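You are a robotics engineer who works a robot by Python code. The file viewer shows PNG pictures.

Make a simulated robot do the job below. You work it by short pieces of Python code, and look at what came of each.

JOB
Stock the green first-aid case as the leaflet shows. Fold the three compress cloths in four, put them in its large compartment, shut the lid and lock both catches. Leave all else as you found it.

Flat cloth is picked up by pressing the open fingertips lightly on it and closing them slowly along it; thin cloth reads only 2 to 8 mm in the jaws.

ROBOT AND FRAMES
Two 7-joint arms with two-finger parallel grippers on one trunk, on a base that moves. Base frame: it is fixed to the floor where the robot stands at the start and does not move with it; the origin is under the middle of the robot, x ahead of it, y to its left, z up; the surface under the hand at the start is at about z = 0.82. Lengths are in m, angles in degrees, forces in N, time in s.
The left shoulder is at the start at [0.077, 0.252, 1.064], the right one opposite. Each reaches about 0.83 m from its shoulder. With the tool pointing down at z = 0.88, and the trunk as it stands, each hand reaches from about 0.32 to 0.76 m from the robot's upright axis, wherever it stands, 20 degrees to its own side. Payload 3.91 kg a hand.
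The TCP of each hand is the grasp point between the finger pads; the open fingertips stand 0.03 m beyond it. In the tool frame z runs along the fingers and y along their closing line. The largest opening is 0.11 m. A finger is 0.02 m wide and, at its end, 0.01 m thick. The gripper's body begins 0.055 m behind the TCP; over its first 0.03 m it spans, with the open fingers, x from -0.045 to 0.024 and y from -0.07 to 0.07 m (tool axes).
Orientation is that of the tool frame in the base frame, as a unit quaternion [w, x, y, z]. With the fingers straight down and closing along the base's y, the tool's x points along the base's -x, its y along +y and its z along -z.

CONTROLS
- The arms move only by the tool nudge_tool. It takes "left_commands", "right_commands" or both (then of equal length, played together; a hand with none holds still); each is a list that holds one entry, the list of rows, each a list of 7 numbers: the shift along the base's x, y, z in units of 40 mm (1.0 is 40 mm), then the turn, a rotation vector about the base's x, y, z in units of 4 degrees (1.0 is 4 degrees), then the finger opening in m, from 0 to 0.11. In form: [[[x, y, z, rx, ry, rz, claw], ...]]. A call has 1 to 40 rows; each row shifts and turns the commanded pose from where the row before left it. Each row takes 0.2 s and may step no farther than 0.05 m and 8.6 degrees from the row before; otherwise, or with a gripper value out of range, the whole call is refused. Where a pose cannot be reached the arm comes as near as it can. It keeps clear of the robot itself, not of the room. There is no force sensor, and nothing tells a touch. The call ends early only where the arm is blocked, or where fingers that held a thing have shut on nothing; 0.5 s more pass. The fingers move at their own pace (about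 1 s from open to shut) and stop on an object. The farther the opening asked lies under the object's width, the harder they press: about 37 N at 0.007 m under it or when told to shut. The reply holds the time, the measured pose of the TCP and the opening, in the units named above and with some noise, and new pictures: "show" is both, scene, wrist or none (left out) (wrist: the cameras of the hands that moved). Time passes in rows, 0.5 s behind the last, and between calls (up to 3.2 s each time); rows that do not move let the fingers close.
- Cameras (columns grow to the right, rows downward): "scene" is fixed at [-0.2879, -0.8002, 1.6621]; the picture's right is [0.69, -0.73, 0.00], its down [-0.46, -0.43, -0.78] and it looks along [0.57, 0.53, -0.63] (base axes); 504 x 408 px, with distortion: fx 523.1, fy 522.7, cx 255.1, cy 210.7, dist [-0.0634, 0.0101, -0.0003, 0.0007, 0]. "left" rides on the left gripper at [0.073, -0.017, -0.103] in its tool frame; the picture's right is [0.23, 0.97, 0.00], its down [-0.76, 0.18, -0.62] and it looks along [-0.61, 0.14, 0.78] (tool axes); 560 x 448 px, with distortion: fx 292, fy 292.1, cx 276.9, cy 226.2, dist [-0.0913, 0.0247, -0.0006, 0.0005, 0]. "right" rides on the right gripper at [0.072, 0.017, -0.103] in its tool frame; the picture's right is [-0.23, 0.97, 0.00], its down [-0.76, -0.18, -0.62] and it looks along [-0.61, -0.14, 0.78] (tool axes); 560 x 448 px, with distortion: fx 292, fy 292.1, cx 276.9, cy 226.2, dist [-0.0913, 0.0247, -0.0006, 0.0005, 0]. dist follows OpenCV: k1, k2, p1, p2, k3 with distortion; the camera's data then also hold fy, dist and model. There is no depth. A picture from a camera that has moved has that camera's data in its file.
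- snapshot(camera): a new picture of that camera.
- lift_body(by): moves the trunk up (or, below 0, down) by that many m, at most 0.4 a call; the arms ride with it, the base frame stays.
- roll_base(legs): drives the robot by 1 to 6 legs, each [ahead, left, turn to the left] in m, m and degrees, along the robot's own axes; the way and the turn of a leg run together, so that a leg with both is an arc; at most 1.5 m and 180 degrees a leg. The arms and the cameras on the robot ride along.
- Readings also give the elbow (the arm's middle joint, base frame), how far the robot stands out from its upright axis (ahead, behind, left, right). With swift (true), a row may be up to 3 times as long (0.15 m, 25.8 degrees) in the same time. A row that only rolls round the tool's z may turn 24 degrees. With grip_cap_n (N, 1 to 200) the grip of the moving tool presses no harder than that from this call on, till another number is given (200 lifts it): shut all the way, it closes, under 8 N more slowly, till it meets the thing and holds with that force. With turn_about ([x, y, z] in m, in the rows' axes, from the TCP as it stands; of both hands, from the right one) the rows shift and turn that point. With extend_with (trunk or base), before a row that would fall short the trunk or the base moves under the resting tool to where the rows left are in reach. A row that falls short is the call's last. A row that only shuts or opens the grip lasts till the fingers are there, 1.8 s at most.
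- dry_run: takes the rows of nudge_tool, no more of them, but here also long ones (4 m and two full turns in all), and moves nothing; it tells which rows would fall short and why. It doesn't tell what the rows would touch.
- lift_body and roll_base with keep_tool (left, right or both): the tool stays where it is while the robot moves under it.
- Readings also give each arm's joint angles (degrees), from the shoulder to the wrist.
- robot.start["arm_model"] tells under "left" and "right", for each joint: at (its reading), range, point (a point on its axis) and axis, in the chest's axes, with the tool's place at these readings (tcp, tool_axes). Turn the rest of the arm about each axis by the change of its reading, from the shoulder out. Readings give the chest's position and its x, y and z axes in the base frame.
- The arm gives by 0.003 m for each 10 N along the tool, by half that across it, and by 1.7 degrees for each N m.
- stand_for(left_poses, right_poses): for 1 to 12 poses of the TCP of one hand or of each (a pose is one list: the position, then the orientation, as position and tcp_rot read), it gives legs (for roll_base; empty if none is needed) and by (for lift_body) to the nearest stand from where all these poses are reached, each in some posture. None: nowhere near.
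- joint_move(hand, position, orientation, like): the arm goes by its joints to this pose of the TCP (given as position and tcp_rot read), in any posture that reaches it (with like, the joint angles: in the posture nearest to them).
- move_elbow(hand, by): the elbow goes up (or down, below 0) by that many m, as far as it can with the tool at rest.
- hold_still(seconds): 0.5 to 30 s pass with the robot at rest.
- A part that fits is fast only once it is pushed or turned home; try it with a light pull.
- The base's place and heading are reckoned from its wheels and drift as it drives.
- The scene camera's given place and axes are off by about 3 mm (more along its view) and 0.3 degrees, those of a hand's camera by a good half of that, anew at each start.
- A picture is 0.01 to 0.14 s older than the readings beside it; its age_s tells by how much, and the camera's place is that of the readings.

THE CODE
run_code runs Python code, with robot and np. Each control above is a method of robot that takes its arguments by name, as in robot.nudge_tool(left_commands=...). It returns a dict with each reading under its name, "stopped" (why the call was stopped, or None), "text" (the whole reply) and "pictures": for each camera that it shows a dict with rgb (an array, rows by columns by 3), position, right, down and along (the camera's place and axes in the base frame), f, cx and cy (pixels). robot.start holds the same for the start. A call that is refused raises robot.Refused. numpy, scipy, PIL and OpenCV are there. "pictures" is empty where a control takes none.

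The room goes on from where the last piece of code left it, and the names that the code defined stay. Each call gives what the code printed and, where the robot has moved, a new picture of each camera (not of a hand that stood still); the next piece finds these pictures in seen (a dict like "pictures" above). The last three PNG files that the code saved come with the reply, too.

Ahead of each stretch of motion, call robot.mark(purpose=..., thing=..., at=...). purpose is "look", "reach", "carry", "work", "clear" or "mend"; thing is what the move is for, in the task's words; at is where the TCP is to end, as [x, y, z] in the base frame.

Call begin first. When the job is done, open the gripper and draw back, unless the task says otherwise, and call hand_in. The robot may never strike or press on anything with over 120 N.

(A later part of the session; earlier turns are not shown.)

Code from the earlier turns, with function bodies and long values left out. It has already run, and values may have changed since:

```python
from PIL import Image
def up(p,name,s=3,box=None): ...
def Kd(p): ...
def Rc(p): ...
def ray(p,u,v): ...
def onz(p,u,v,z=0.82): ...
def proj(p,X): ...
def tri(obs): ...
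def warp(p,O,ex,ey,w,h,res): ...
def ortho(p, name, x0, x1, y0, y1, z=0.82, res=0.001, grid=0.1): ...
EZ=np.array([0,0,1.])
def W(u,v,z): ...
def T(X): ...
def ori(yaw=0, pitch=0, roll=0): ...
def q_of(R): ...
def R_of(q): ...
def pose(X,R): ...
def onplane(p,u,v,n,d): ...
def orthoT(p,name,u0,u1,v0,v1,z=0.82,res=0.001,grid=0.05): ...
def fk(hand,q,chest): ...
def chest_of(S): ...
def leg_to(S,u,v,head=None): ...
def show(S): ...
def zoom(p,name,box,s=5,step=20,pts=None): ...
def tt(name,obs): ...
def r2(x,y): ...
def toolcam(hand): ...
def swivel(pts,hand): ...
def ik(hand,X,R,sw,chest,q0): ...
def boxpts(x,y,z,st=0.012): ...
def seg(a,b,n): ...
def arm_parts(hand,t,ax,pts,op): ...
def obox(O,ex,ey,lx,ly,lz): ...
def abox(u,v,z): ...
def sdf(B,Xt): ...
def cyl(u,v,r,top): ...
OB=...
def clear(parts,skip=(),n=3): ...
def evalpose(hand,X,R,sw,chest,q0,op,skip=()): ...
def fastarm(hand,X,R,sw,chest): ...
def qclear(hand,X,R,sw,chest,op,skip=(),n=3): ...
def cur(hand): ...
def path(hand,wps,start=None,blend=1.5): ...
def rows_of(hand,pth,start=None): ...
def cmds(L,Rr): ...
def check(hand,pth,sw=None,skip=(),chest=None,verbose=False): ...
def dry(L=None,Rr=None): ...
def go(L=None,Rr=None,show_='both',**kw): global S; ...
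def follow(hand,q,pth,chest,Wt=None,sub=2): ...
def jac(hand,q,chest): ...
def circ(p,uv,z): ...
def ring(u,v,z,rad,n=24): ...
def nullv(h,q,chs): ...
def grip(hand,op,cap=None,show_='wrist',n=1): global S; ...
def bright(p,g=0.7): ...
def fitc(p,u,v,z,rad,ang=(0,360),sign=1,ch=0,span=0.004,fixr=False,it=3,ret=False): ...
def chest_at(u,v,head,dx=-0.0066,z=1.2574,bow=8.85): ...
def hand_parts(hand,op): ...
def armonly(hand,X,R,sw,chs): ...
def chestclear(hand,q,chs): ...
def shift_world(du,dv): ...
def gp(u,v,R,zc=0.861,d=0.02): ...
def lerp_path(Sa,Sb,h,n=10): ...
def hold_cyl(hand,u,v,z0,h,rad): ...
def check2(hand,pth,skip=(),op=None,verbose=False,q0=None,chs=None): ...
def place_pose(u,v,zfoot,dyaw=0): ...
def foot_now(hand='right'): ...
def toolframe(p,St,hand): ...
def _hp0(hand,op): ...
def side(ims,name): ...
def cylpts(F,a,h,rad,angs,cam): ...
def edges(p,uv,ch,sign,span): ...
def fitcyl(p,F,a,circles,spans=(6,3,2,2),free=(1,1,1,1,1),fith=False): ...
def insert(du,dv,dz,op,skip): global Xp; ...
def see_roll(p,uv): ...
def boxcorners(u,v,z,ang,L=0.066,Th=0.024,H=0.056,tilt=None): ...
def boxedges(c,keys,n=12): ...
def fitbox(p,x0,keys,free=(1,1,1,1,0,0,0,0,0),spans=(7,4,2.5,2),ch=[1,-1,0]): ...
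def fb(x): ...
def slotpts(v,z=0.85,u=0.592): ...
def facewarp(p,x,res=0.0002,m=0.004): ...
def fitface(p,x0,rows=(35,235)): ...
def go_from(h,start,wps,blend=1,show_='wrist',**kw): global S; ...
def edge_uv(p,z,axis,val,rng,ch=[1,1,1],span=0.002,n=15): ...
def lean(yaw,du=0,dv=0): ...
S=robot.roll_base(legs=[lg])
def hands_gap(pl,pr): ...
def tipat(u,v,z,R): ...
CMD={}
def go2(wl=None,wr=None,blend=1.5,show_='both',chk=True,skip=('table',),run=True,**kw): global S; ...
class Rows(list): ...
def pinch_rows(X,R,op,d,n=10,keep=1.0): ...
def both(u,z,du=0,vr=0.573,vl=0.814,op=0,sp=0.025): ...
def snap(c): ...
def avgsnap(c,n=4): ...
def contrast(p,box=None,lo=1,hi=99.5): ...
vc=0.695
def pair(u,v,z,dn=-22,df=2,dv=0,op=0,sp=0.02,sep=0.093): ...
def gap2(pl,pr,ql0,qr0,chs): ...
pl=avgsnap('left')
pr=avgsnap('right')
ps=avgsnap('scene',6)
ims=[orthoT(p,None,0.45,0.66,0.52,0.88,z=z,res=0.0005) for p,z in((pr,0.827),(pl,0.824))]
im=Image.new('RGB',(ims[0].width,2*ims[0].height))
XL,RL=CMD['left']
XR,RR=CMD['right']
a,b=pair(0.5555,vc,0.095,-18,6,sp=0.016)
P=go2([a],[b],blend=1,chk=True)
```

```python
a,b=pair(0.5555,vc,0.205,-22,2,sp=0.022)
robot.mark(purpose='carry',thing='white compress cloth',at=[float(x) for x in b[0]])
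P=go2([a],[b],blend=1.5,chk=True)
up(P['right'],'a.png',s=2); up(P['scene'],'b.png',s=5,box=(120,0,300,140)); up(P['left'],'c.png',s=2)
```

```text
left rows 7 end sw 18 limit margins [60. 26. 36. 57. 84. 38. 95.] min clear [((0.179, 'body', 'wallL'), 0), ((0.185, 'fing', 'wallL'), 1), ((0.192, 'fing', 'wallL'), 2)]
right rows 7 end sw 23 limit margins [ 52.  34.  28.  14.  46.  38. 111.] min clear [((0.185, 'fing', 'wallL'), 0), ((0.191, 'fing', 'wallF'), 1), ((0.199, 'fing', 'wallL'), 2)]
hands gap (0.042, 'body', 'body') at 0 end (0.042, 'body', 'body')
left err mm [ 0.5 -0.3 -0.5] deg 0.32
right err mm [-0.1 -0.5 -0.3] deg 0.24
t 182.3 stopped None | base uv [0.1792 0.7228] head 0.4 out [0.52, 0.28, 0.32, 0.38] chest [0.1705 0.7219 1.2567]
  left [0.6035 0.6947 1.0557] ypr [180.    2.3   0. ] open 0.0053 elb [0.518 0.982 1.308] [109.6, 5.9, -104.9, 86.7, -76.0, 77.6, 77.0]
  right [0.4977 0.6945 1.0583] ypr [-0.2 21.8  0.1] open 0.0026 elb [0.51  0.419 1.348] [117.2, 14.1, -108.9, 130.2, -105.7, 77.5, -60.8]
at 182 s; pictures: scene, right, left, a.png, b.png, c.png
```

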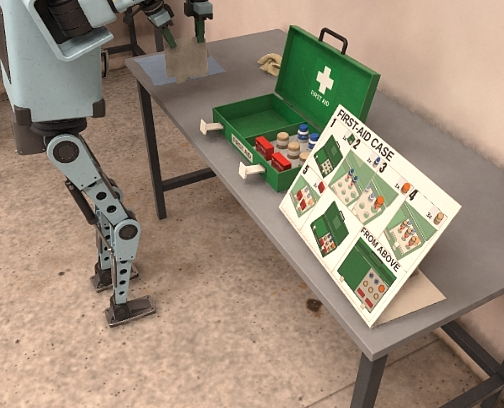

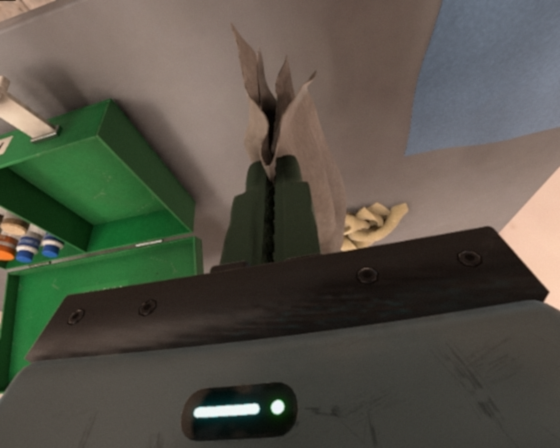

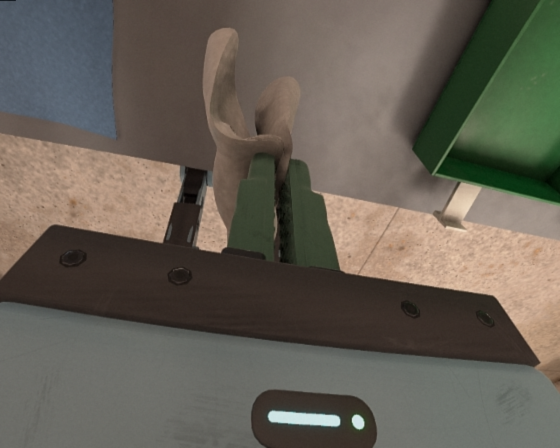

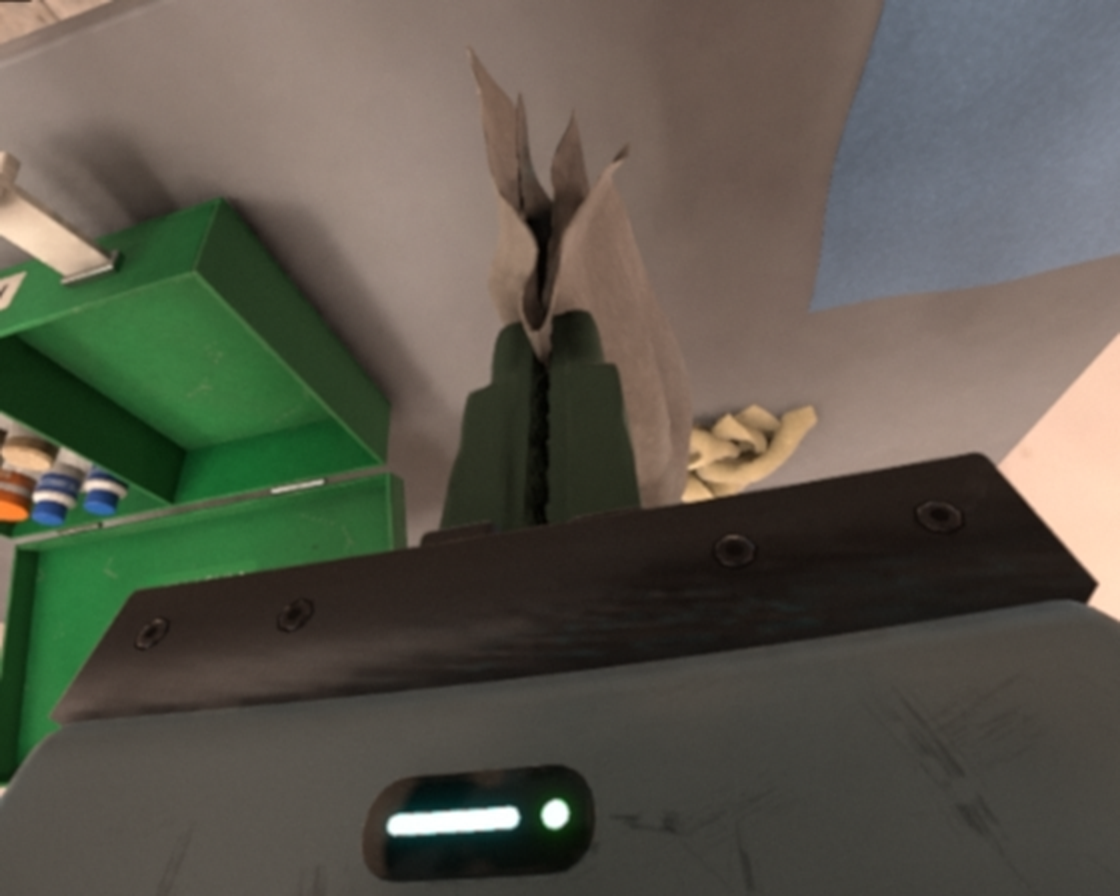

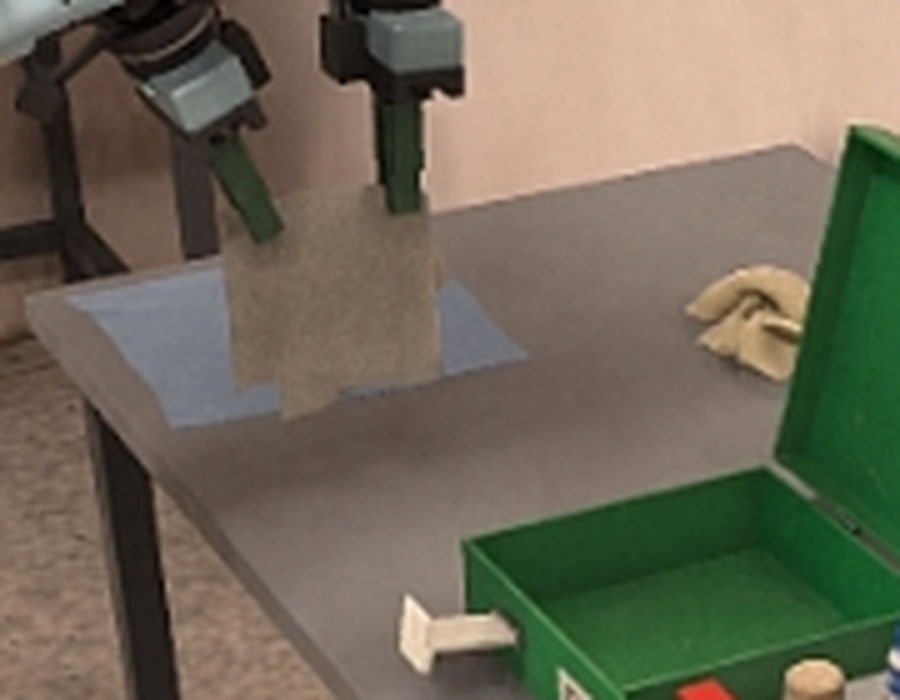

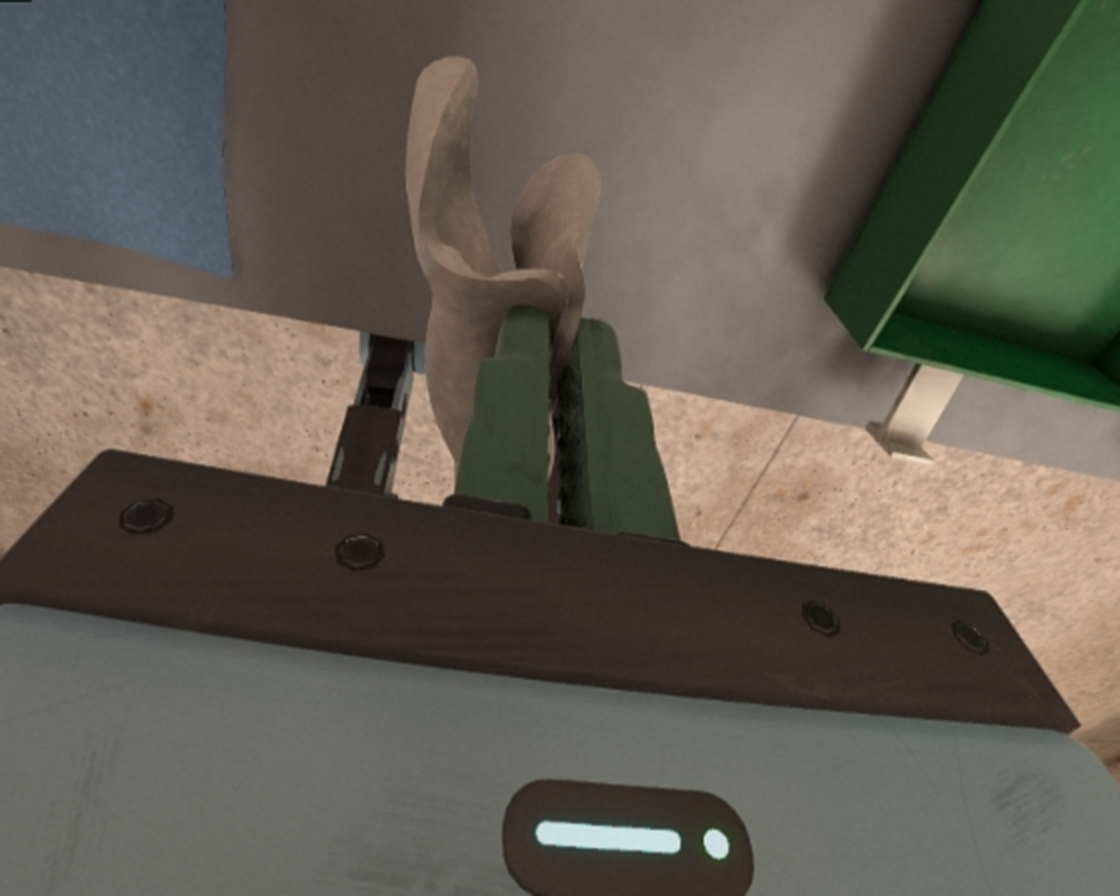

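```python
pl=P['left']; pr=P['right']
print('left rim FL',T(onz(pl,432.5,175,0.881)),'bottom',T(onz(pl,413,149,0.821)))
print('right rim FL',T(onz(pr,97.5,136.5,0.883)),'bottom',T(onz(pr,110,99.5,0.823)),'rim BL',T(onz(pr,193,232,0.883)))
print('tri',T(tri([(pl,432.5,175),(pr,97.5,136.5)])[0]) if isinstance(tri([(pl,432.5,175),(pr,97.5,136.5)]),tuple) else T(tri([(pl,432.5,175),(pr,97.5,136.5)])))
print(OB['wallF'],OB['wallL'],OB['lid'],OB['handle'])
print('blue corners',T(onz(pl,116.5,138,0.822)),T(onz(pr,405,154,0.824)))
```

```text
left rim FL [0.5609 0.5097 0.881 ] bottom [0.5622 0.5111 0.821 ]
right rim FL [0.5579 0.5031 0.883 ] bottom [0.5567 0.5038 0.823 ] rim BL [0.7777 0.5051 0.883 ]
tri [0.5591 0.5045 0.8796]
(array([0.003, 0.001, 0.   ]), array([[1., 0., 0.],
       [0., 1., 0.],
       [0., 0., 1.]]), array([0.553 , 0.302 , 0.8405]), array([0.002 , 0.206 , 0.0405])) (array([ 0.0026, -0.0035,  0.    ]), array([[1., 0., 0.],
       [0., 1., 0.],
       [0., 0., 1.]]), array([0.661 , 0.51  , 0.8405]), array([0.11  , 0.003 , 0.0405])) (array([0.784, 0.097, 0.887]), array([[ 0.    ,  1.    ,  0.    ],
       [ 0.2308,  0.    ,  0.973 ],
       [ 0.973 ,  0.    , -0.2308]]), array([0.206, 0.111, 0.02 ]), array([0.206, 0.111, 0.02 ])) (array([0.7796, 0.0965, 0.885 ]), array([[ 0.    ,  1.    ,  0.    ],
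       [ 0.2308,  0.    ,  0.973 ],
       [ 0.973 ,  0.    , -0.2308]]), array([0.2075, 0.2425, 0.02  ]), array([0.0625, 0.0225, 0.01  ]))
blue corners [0.493  0.8743 0.822 ] [0.7627 0.8632 0.824 ]
at 182 s; pictures: none, as the robot has not moved
```

```python
lg=leg_to(S,0.279,0.425); print(lg)
robot.mark(purpose='carry',thing='white compress cloth to the large compartment',at=[float(x) for x in W(0.598,0.397,1.058)])
S=robot.roll_base(legs=[lg]); CMD.clear(); show(S); print(S['stopped'])
```

```text
[0.0987481028604494, -0.2981622085978012, -0.40000000000000213]
t 185.8 stopped None | base uv [0.2846 0.4229] head -0.1 out [0.52, 0.28, 0.32, 0.38] chest [0.2725 0.4248 1.257 ]
  left [0.7051 0.393  1.0563] ypr [179.3   2.3   0.2] open 0.0053 elb [0.622 0.681 1.308] [109.6, 5.9, -104.8, 86.6, -75.9, 77.6, 76.9]
  right [0.5991 0.3942 1.0583] ypr [-0.8 21.9  0.1] open 0.0026 elb [0.608 0.118 1.348] [117.1, 14.0, -108.9, 130.2, -105.7, 77.5, -60.8]
None
at 186 s; pictures: scene, right, left
```

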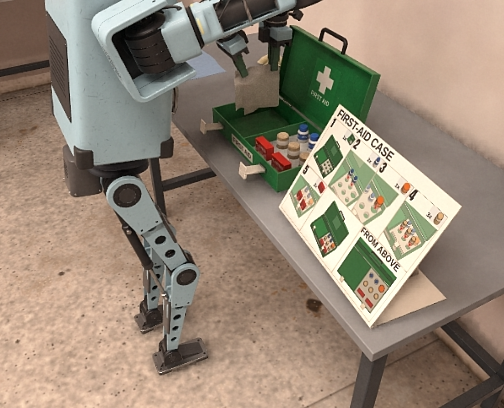

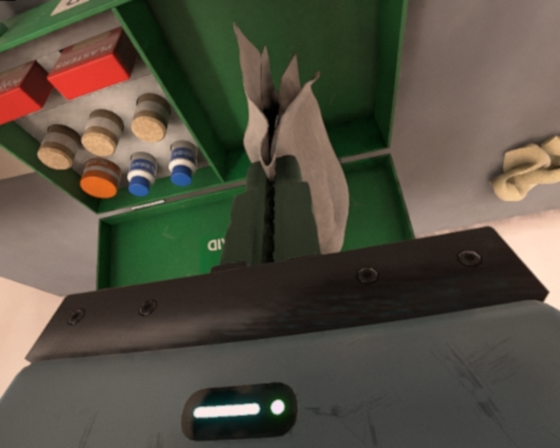

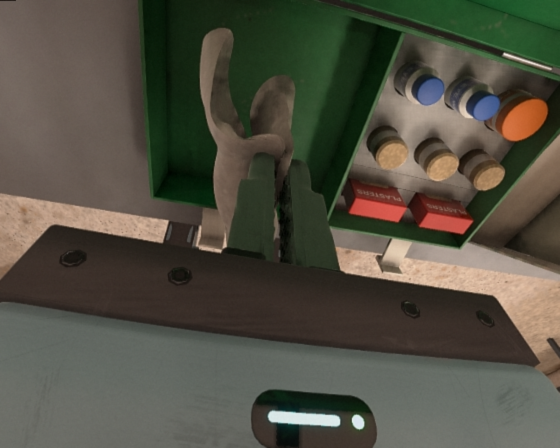

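```python
pl=avgsnap('left'); pr=avgsnap('right'); ps=avgsnap('scene',6)
ims=[orthoT(p,None,0.50,0.84,0.22,0.56,z=z,res=0.0006) for p,z in((pr,0.883),(pl,0.881))]
side(ims,'a.png')
zoom(ps,'b.png',(200,30,330,150),s=8,step=10)
zoom(pl,'c.png',(130,0,430,260),s=3.5)
```

```text
at 188 s; pictures: a.png, b.png, c.png
```

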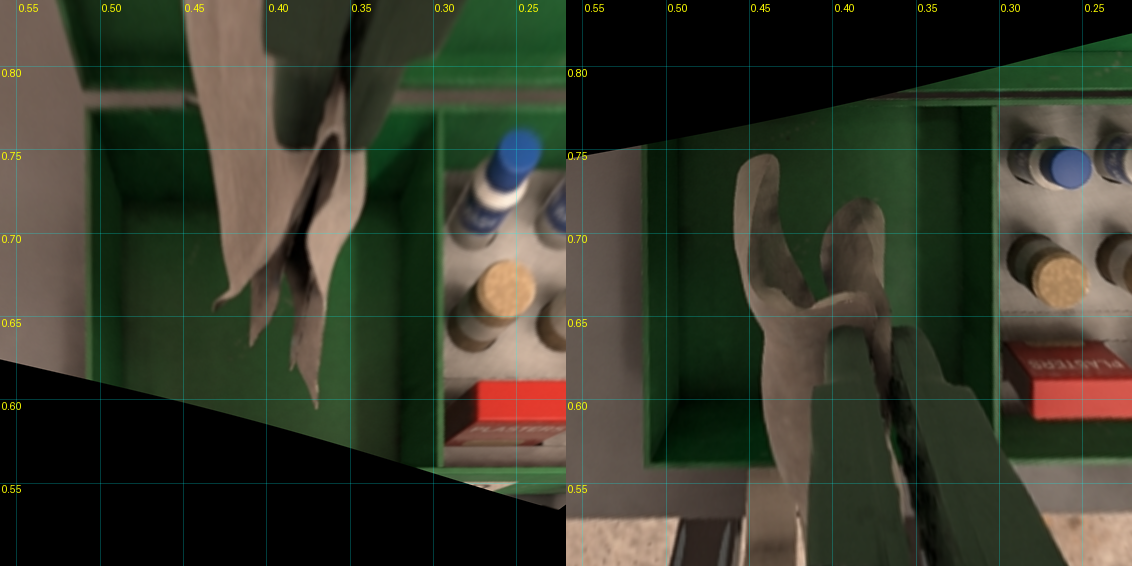

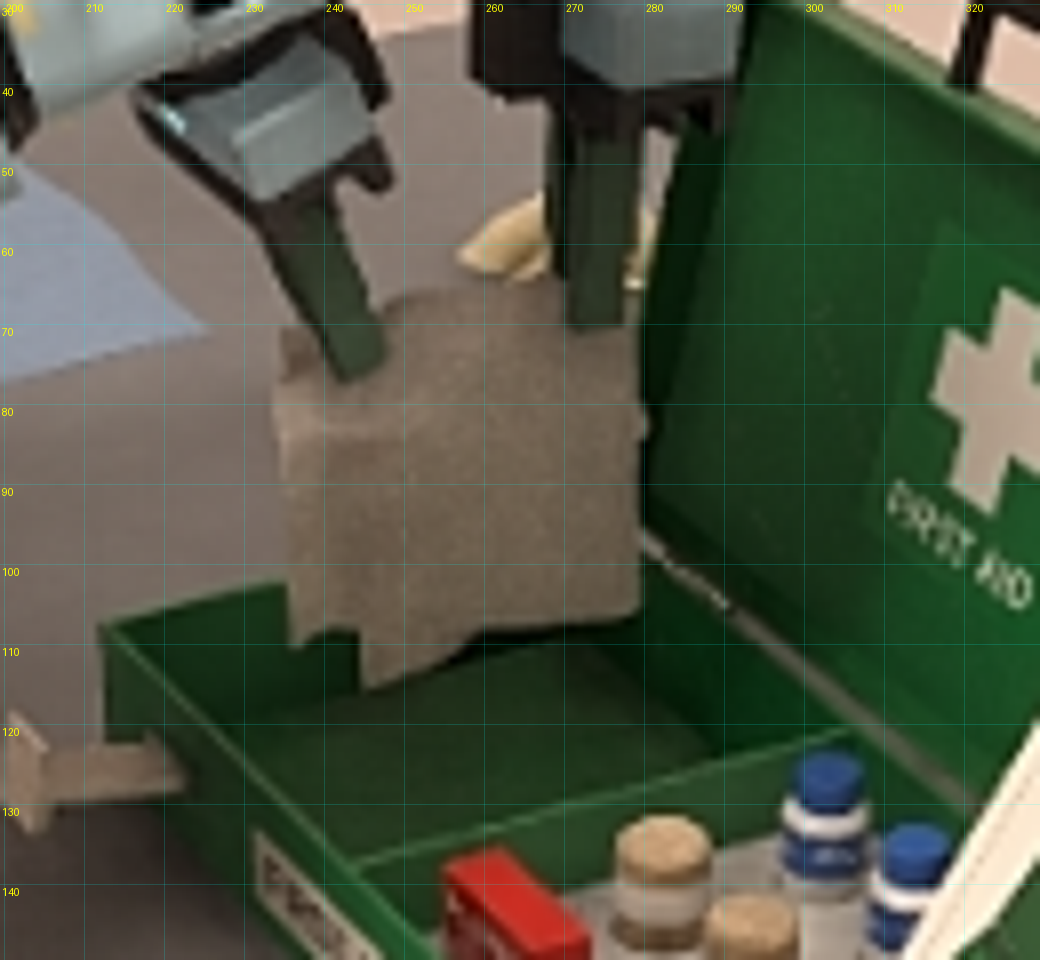

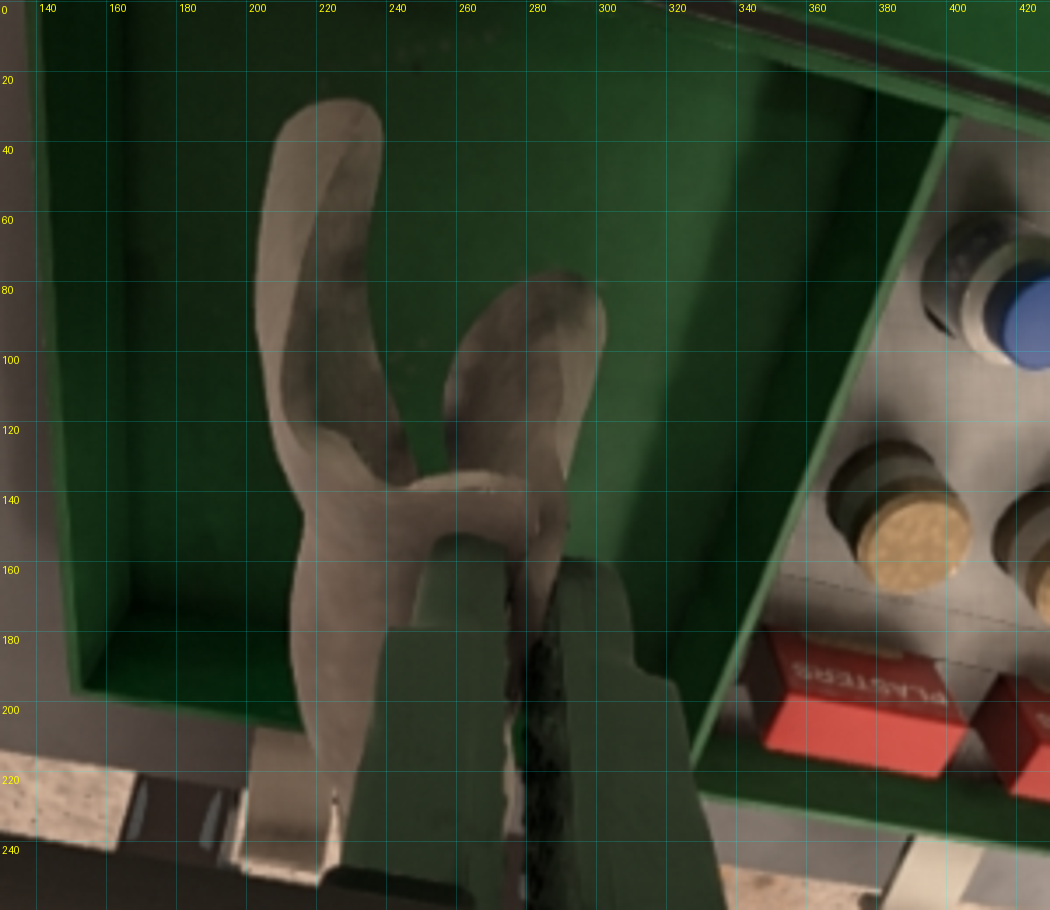

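```python
shift_world(0.003,0.001)
uc=0.655
seq=[pair(uc,0.435,0.155,sp=0.018),pair(uc,0.472,0.142,sp=0.012),pair(uc,0.468,0.122,sp=0.012),pair(uc,0.44,0.08,dv=-4,sp=0.014),pair(uc,0.40,0.042,dv=-9,sp=0.014),pair(uc,0.367,0.021,dv=-13,sp=0.012)]
def sync(seq,blend=1.5):
    """both hands over the same number of rows per leg"""
    wl=[];wr=[];Xl,Xr=(CMD.get('left') or cur('left'))[0],(CMD.get('right') or cur('right'))[0]; Rl,Rr=(CMD.get('left') or cur('left'))[1],(CMD.get('right') or cur('right'))[1]
    for a,b in seq:
        ns=[]
        for X,R,w in((Xl,Rl,a),(Xr,Rr,b)):
            ns+= [np.linalg.norm(w[0]-X)/w[3],np.degrees((w[1]*R.inv()).magnitude())/(7.5*min(1,w[3]/0.025)),w[4] if len(w)>4 else 0]
        n=np.ceil(max(ns)*20+1e-6)/20+1e-9
        wl.append(tuple(a[:4])+(n,)); wr.append(tuple(b[:4])+(n,)); Xl,Rl,Xr,Rr=a[0],a[1],b[0],b[1]
    return wl,wr
wl,wr=sync(seq)
go2(wl,wr,run=False)
```

```text
left rows 22 end sw 19 limit margins [61. 10. 29. 47. 77. 38. 93.] min clear [((-0.006, 'cam', 'lid'), 21), ((-0.005, 'cam', 'lid'), 20), ((-0.004, 'cam', 'lid'), 19)]
right rows 22 end sw 22 limit margins [ 53.  22.  16.  14.  14.  38. 111.] min clear [((0.019, 'fing', 'wallF'), 21), ((0.02, 'fing', 'wallF'), 20), ((0.022, 'fing', 'wallF'), 19)]
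hands gap (0.035, 'shell', 'shell') at 21 end (0.035, 'shell', 'shell')
every row is in reach
at 188 s; pictures: scene
```

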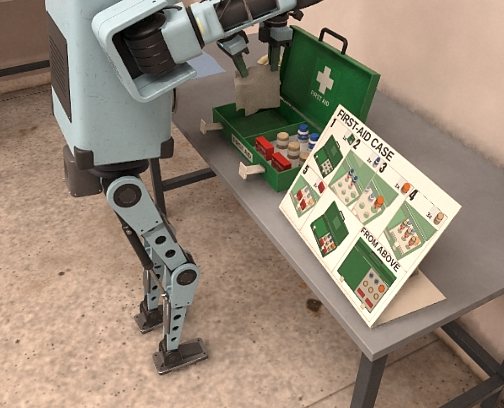

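```python
robot.mark(purpose='carry',thing='white compress cloth into the large compartment',at=[float(x) for x in wr[-1][0]])
P=go2(wl,wr,chk=False)
up(P['right'],'a.png',s=2); up(P['scene'],'b.png',s=7,box=(190,50,330,180)); up(P['left'],'c.png',s=2)
```

```text
left err mm [ 0.7 -1.  -0.8] deg 0.31
right err mm [ 0.4 -1.   0.6] deg 0.37
t 193.1 stopped None | base uv [0.2848 0.4225] head -0.1 out [0.52, 0.28, 0.32, 0.44] chest [0.2726 0.4239 1.2573]
  left [0.7032 0.3593 0.8706] ypr [-179.5    2.   -12.9] open 0.0053 elb [0.604 0.574 1.189] [89.5, -13.1, -117.4, 59.5, -86.6, 76.8, 74.5]
  right [0.5978 0.3594 0.8745] ypr [-2.6 21.9 13.3] open 0.0026 elb [0.603 0.062 1.199] [92.0, 23.3, -127.0, 125.6, -149.6, 62.5, -54.6]
at 193 s; pictures: scene, right, left, a.png, b.png, c.png
```

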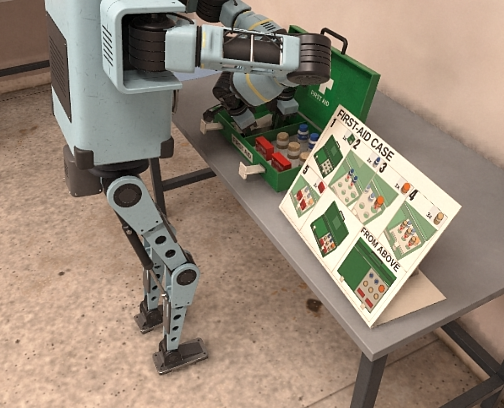

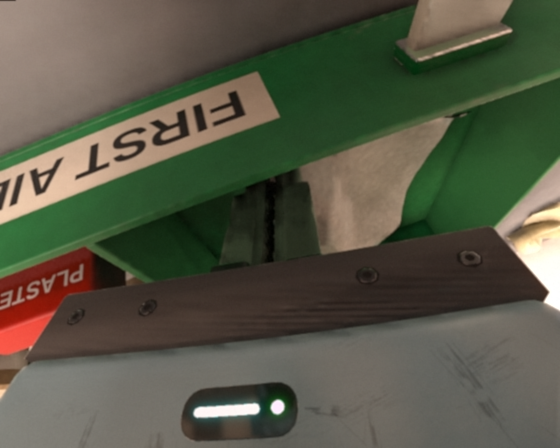

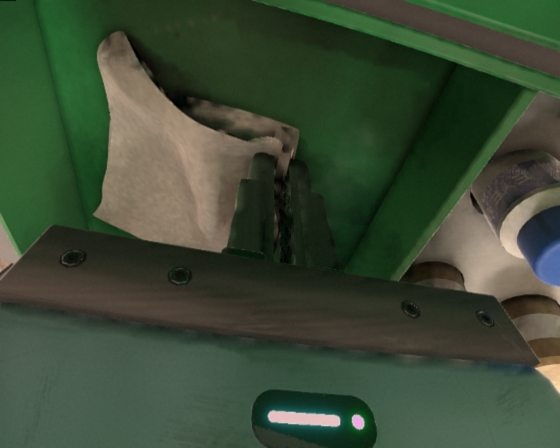

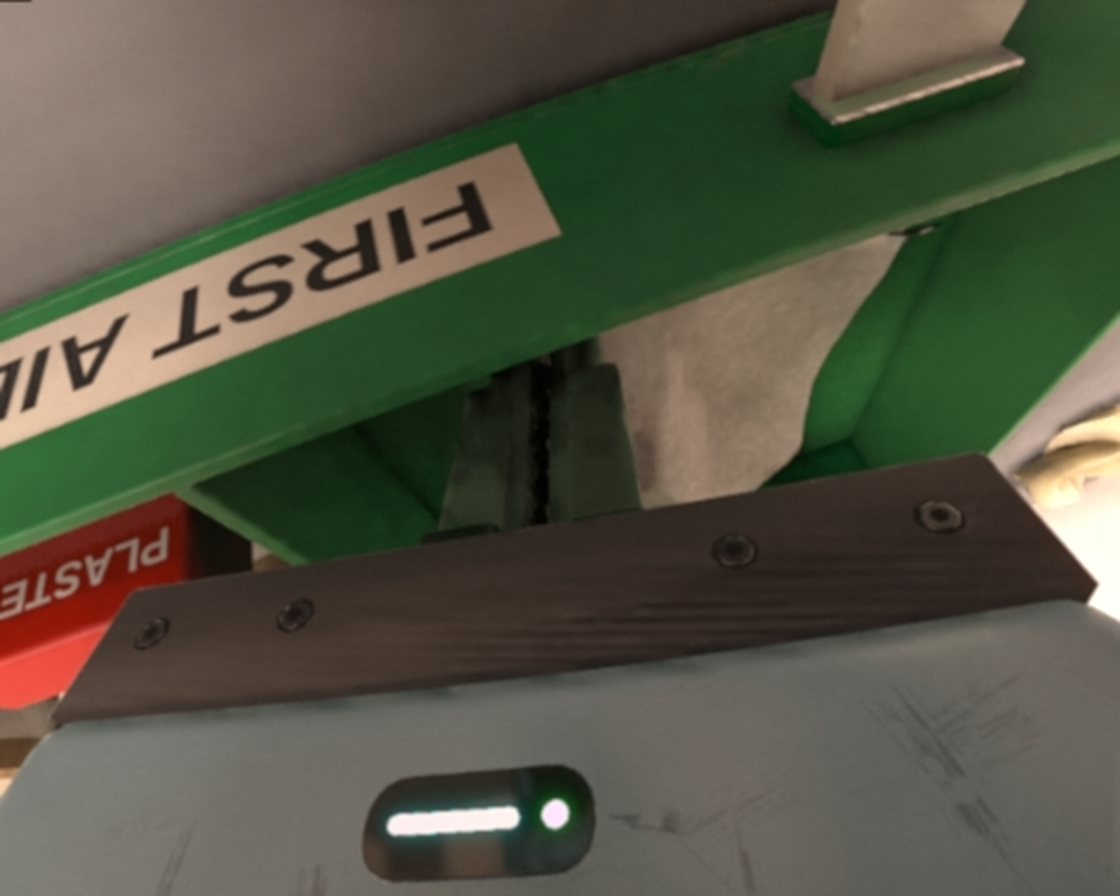

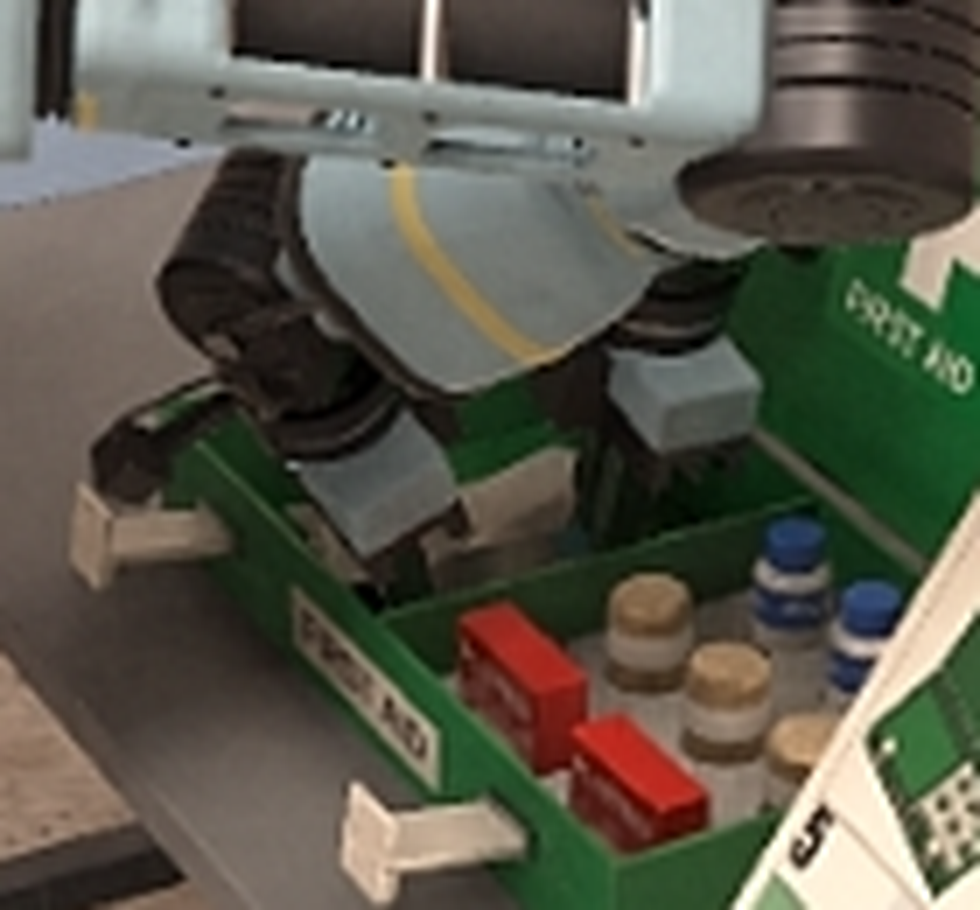

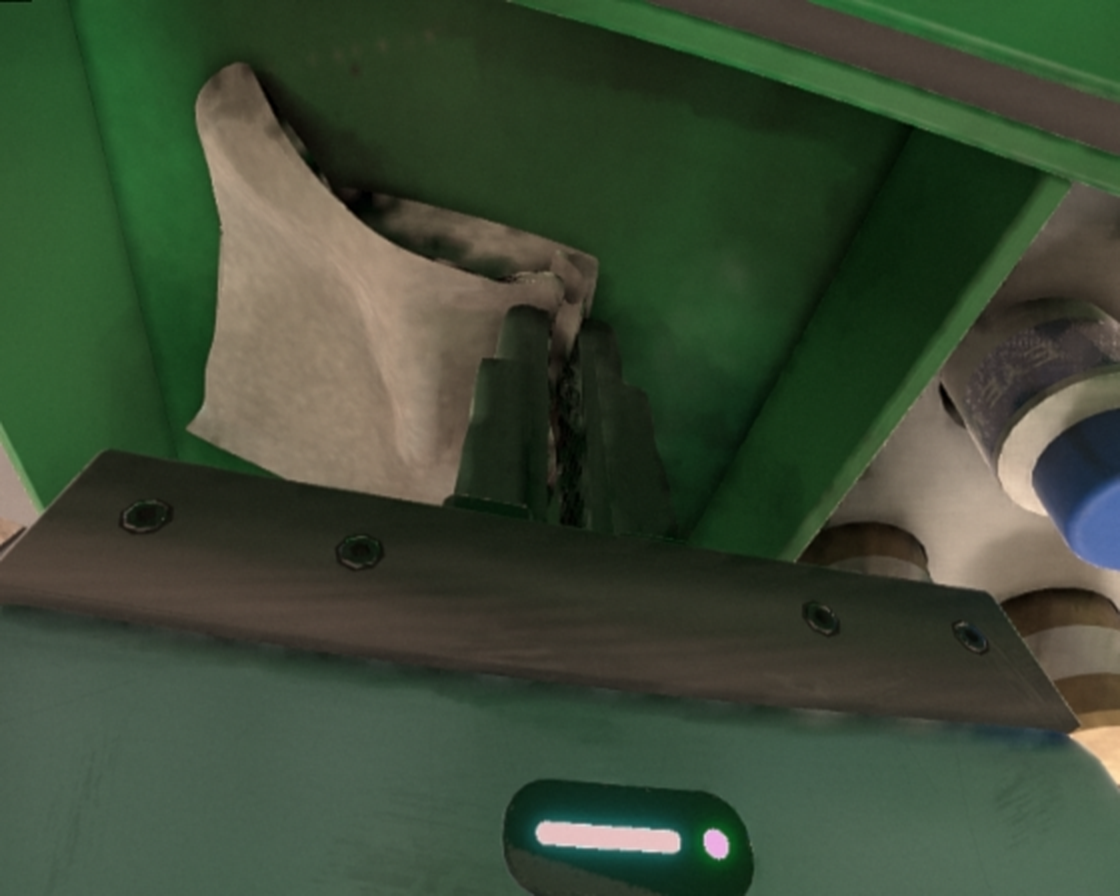

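```python
seq=[tuple(w+(3,) for w in pair(uc,0.364,0.022,dv=-13,op=0.026,sp=0.012)),pair(uc,0.346,0.034,dv=-11,op=0.028,sp=0.008),pair(uc,0.342,0.06,dv=-8,op=0.03,sp=0.014),pair(uc-0.01,0.365,0.14,dv=0,op=0.056,sp=0.025)]
wl,wr=sync(seq)
go2(wl,wr,blend=1.2,run=False)
robot.mark(purpose='clear',thing='white compress cloth',at=[float(x) for x in wr[-1][0]])
```

```text
left rows 13 end sw 15 limit margins [68.  9. 30. 57. 77. 38. 91.] min clear [((-0.006, 'cam', 'lid'), 0), ((-0.006, 'cam', 'lid'), 1), ((-0.006, 'cam', 'lid'), 2)]
right rows 13 end sw 20 limit margins [ 61.  39.  19.  10.  14.  38. 115.] min clear [((0.01, 'fing', 'div'), 6), ((0.013, 'fing', 'div'), 5), ((0.014, 'fing', 'div'), 7)]
hands gap (0.039, 'body', 'body') at 0 end (0.042, 'body', 'body')
every row is in reach
at 193 s; pictures: scene
```

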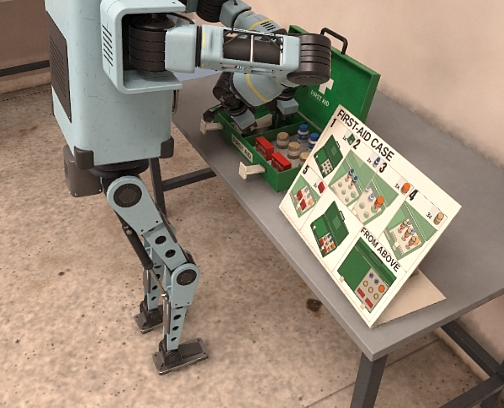

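```python
P=go2(wl,wr,blend=1.2,chk=False)
up(P['right'],'a.png',s=2); up(P['scene'],'b.png',s=7,box=(190,50,330,180)); up(P['left'],'c.png',s=2)
```

```text
left err mm [ 0.2 -1.3  0.5] deg 0.08
right err mm [-0.  -1.5 -0. ] deg 0.24
t 196.8 stopped None | base uv [0.2848 0.4225] head -0.1 out [0.51, 0.28, 0.31, 0.4] chest [0.273  0.4236 1.2571]
  left [0.6928 0.3637 0.9917] ypr [-179.9    2.    -0. ] open 0.0561 elb [0.626 0.651 1.267] [102.7, 0.7, -107.5, 83.5, -81.9, 73.6, 80.8]
  right [0.5872 0.3635 0.9936] ypr [ 0.1 22.2 -0.1] open 0.0557 elb [0.616 0.102 1.299] [109.1, 16.5, -116.9, 134.0, -119.9, 77.4, -56.5]
at 197 s; pictures: scene, right, left, a.png, b.png, c.png
```

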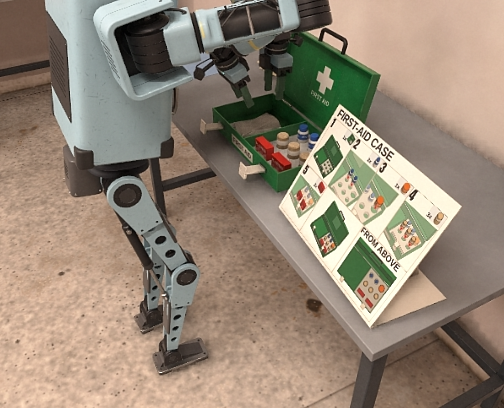

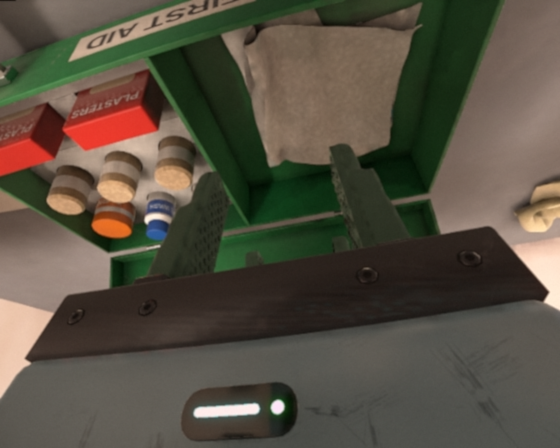

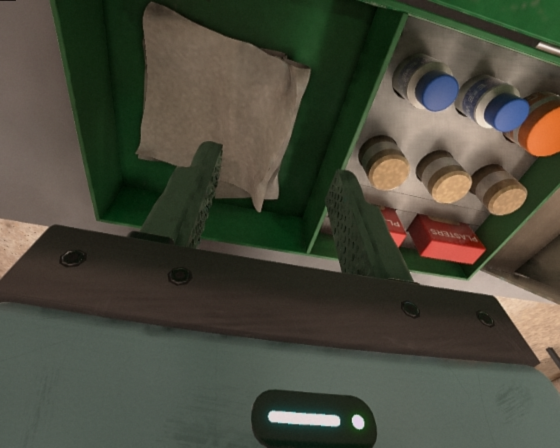

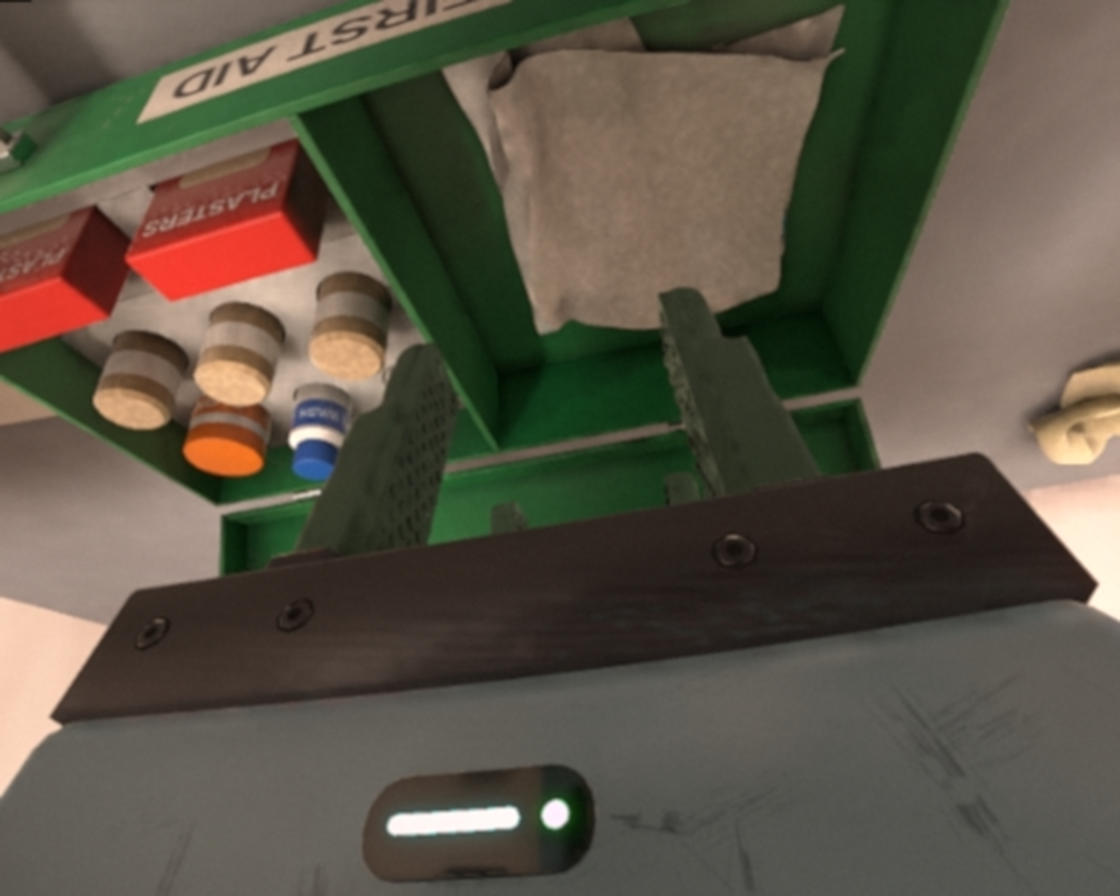

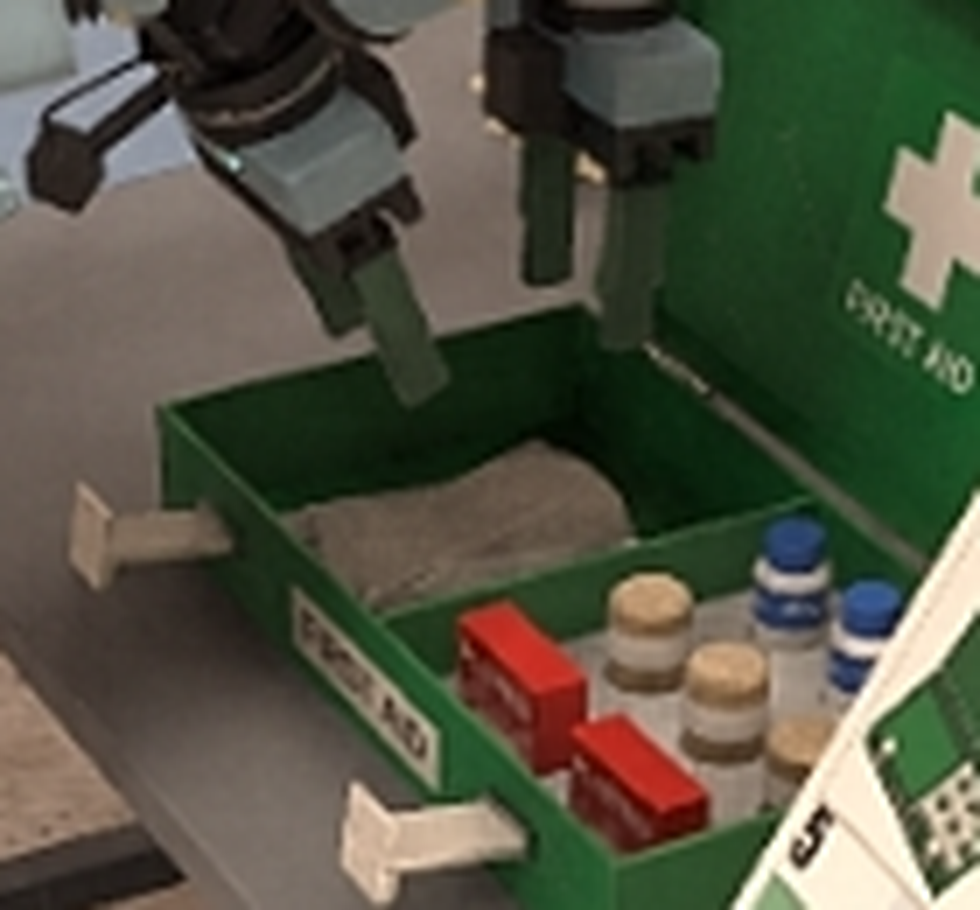

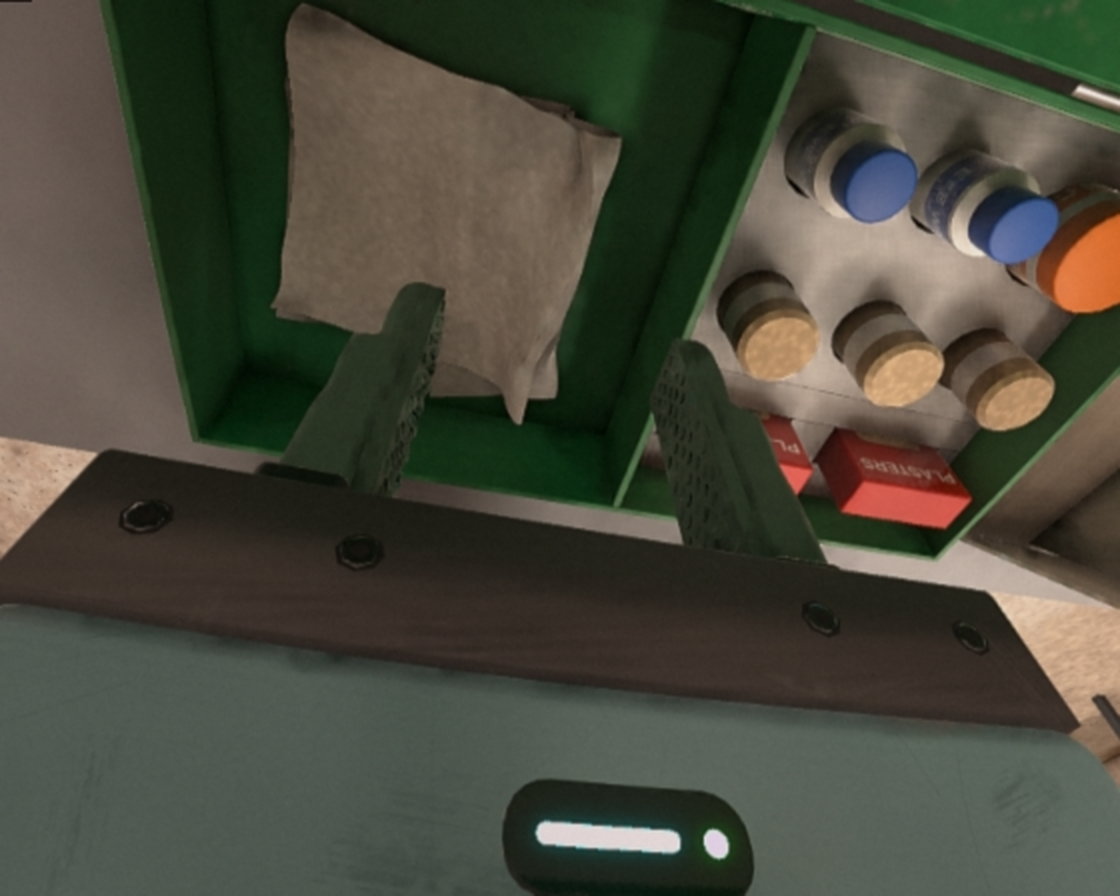

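```python
pl=avgsnap('left'); pr=avgsnap('right')
PW1=(pl,pr)
ims=[orthoT(p,None,0.53,0.80,0.28,0.53,z=z,res=0.0005) for p,z in((pr,0.84),(pl,0.838))]
side([Image.fromarray(np.clip(np.array(i).astype(float)*1.6,0,255).astype('uint8')) for i in ims],'a.png')
for nm,a,b in(('top corner',(136,155),(422,25)),('fold far',(310,69),(270,168)),('far left',(147,5),(389,143)),('near fold bulge',(258,211),(246,46))):
    tt(nm,[(pl,)+a,(pr,)+b])
```

```text
top corner [0.6123 0.487  0.835 ] [0.0013, 0.0013]
fold far [0.7252 0.3422 0.8461] [0.0035, 0.0035]
far left [0.7397 0.4743 0.8325] [0.0, 0.0]
near fold bulge [0.5858 0.3566 0.8543] [0.0029, 0.0029]
at 197 s; pictures: a.png
```

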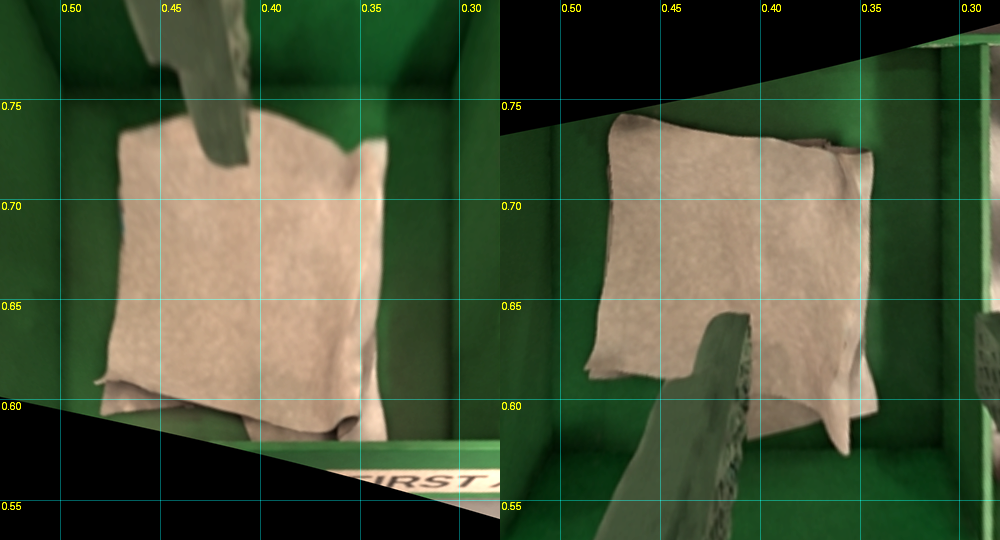

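```python
pl=avgsnap('left',8); pr=avgsnap('right',8)
def gain(p,g): 
    q=dict(p); q['rgb']=np.clip(p['rgb'].astype(float)*g,0,255).astype('uint8'); return q
zoom(gain(pr,1.8),'a.png',(210,0,440,90),s=5.5)
zoom(gain(pl,2.0),'b.png',(120,120,300,230),s=6.5)
```

```text
at 197 s; pictures: a.png, b.png
```

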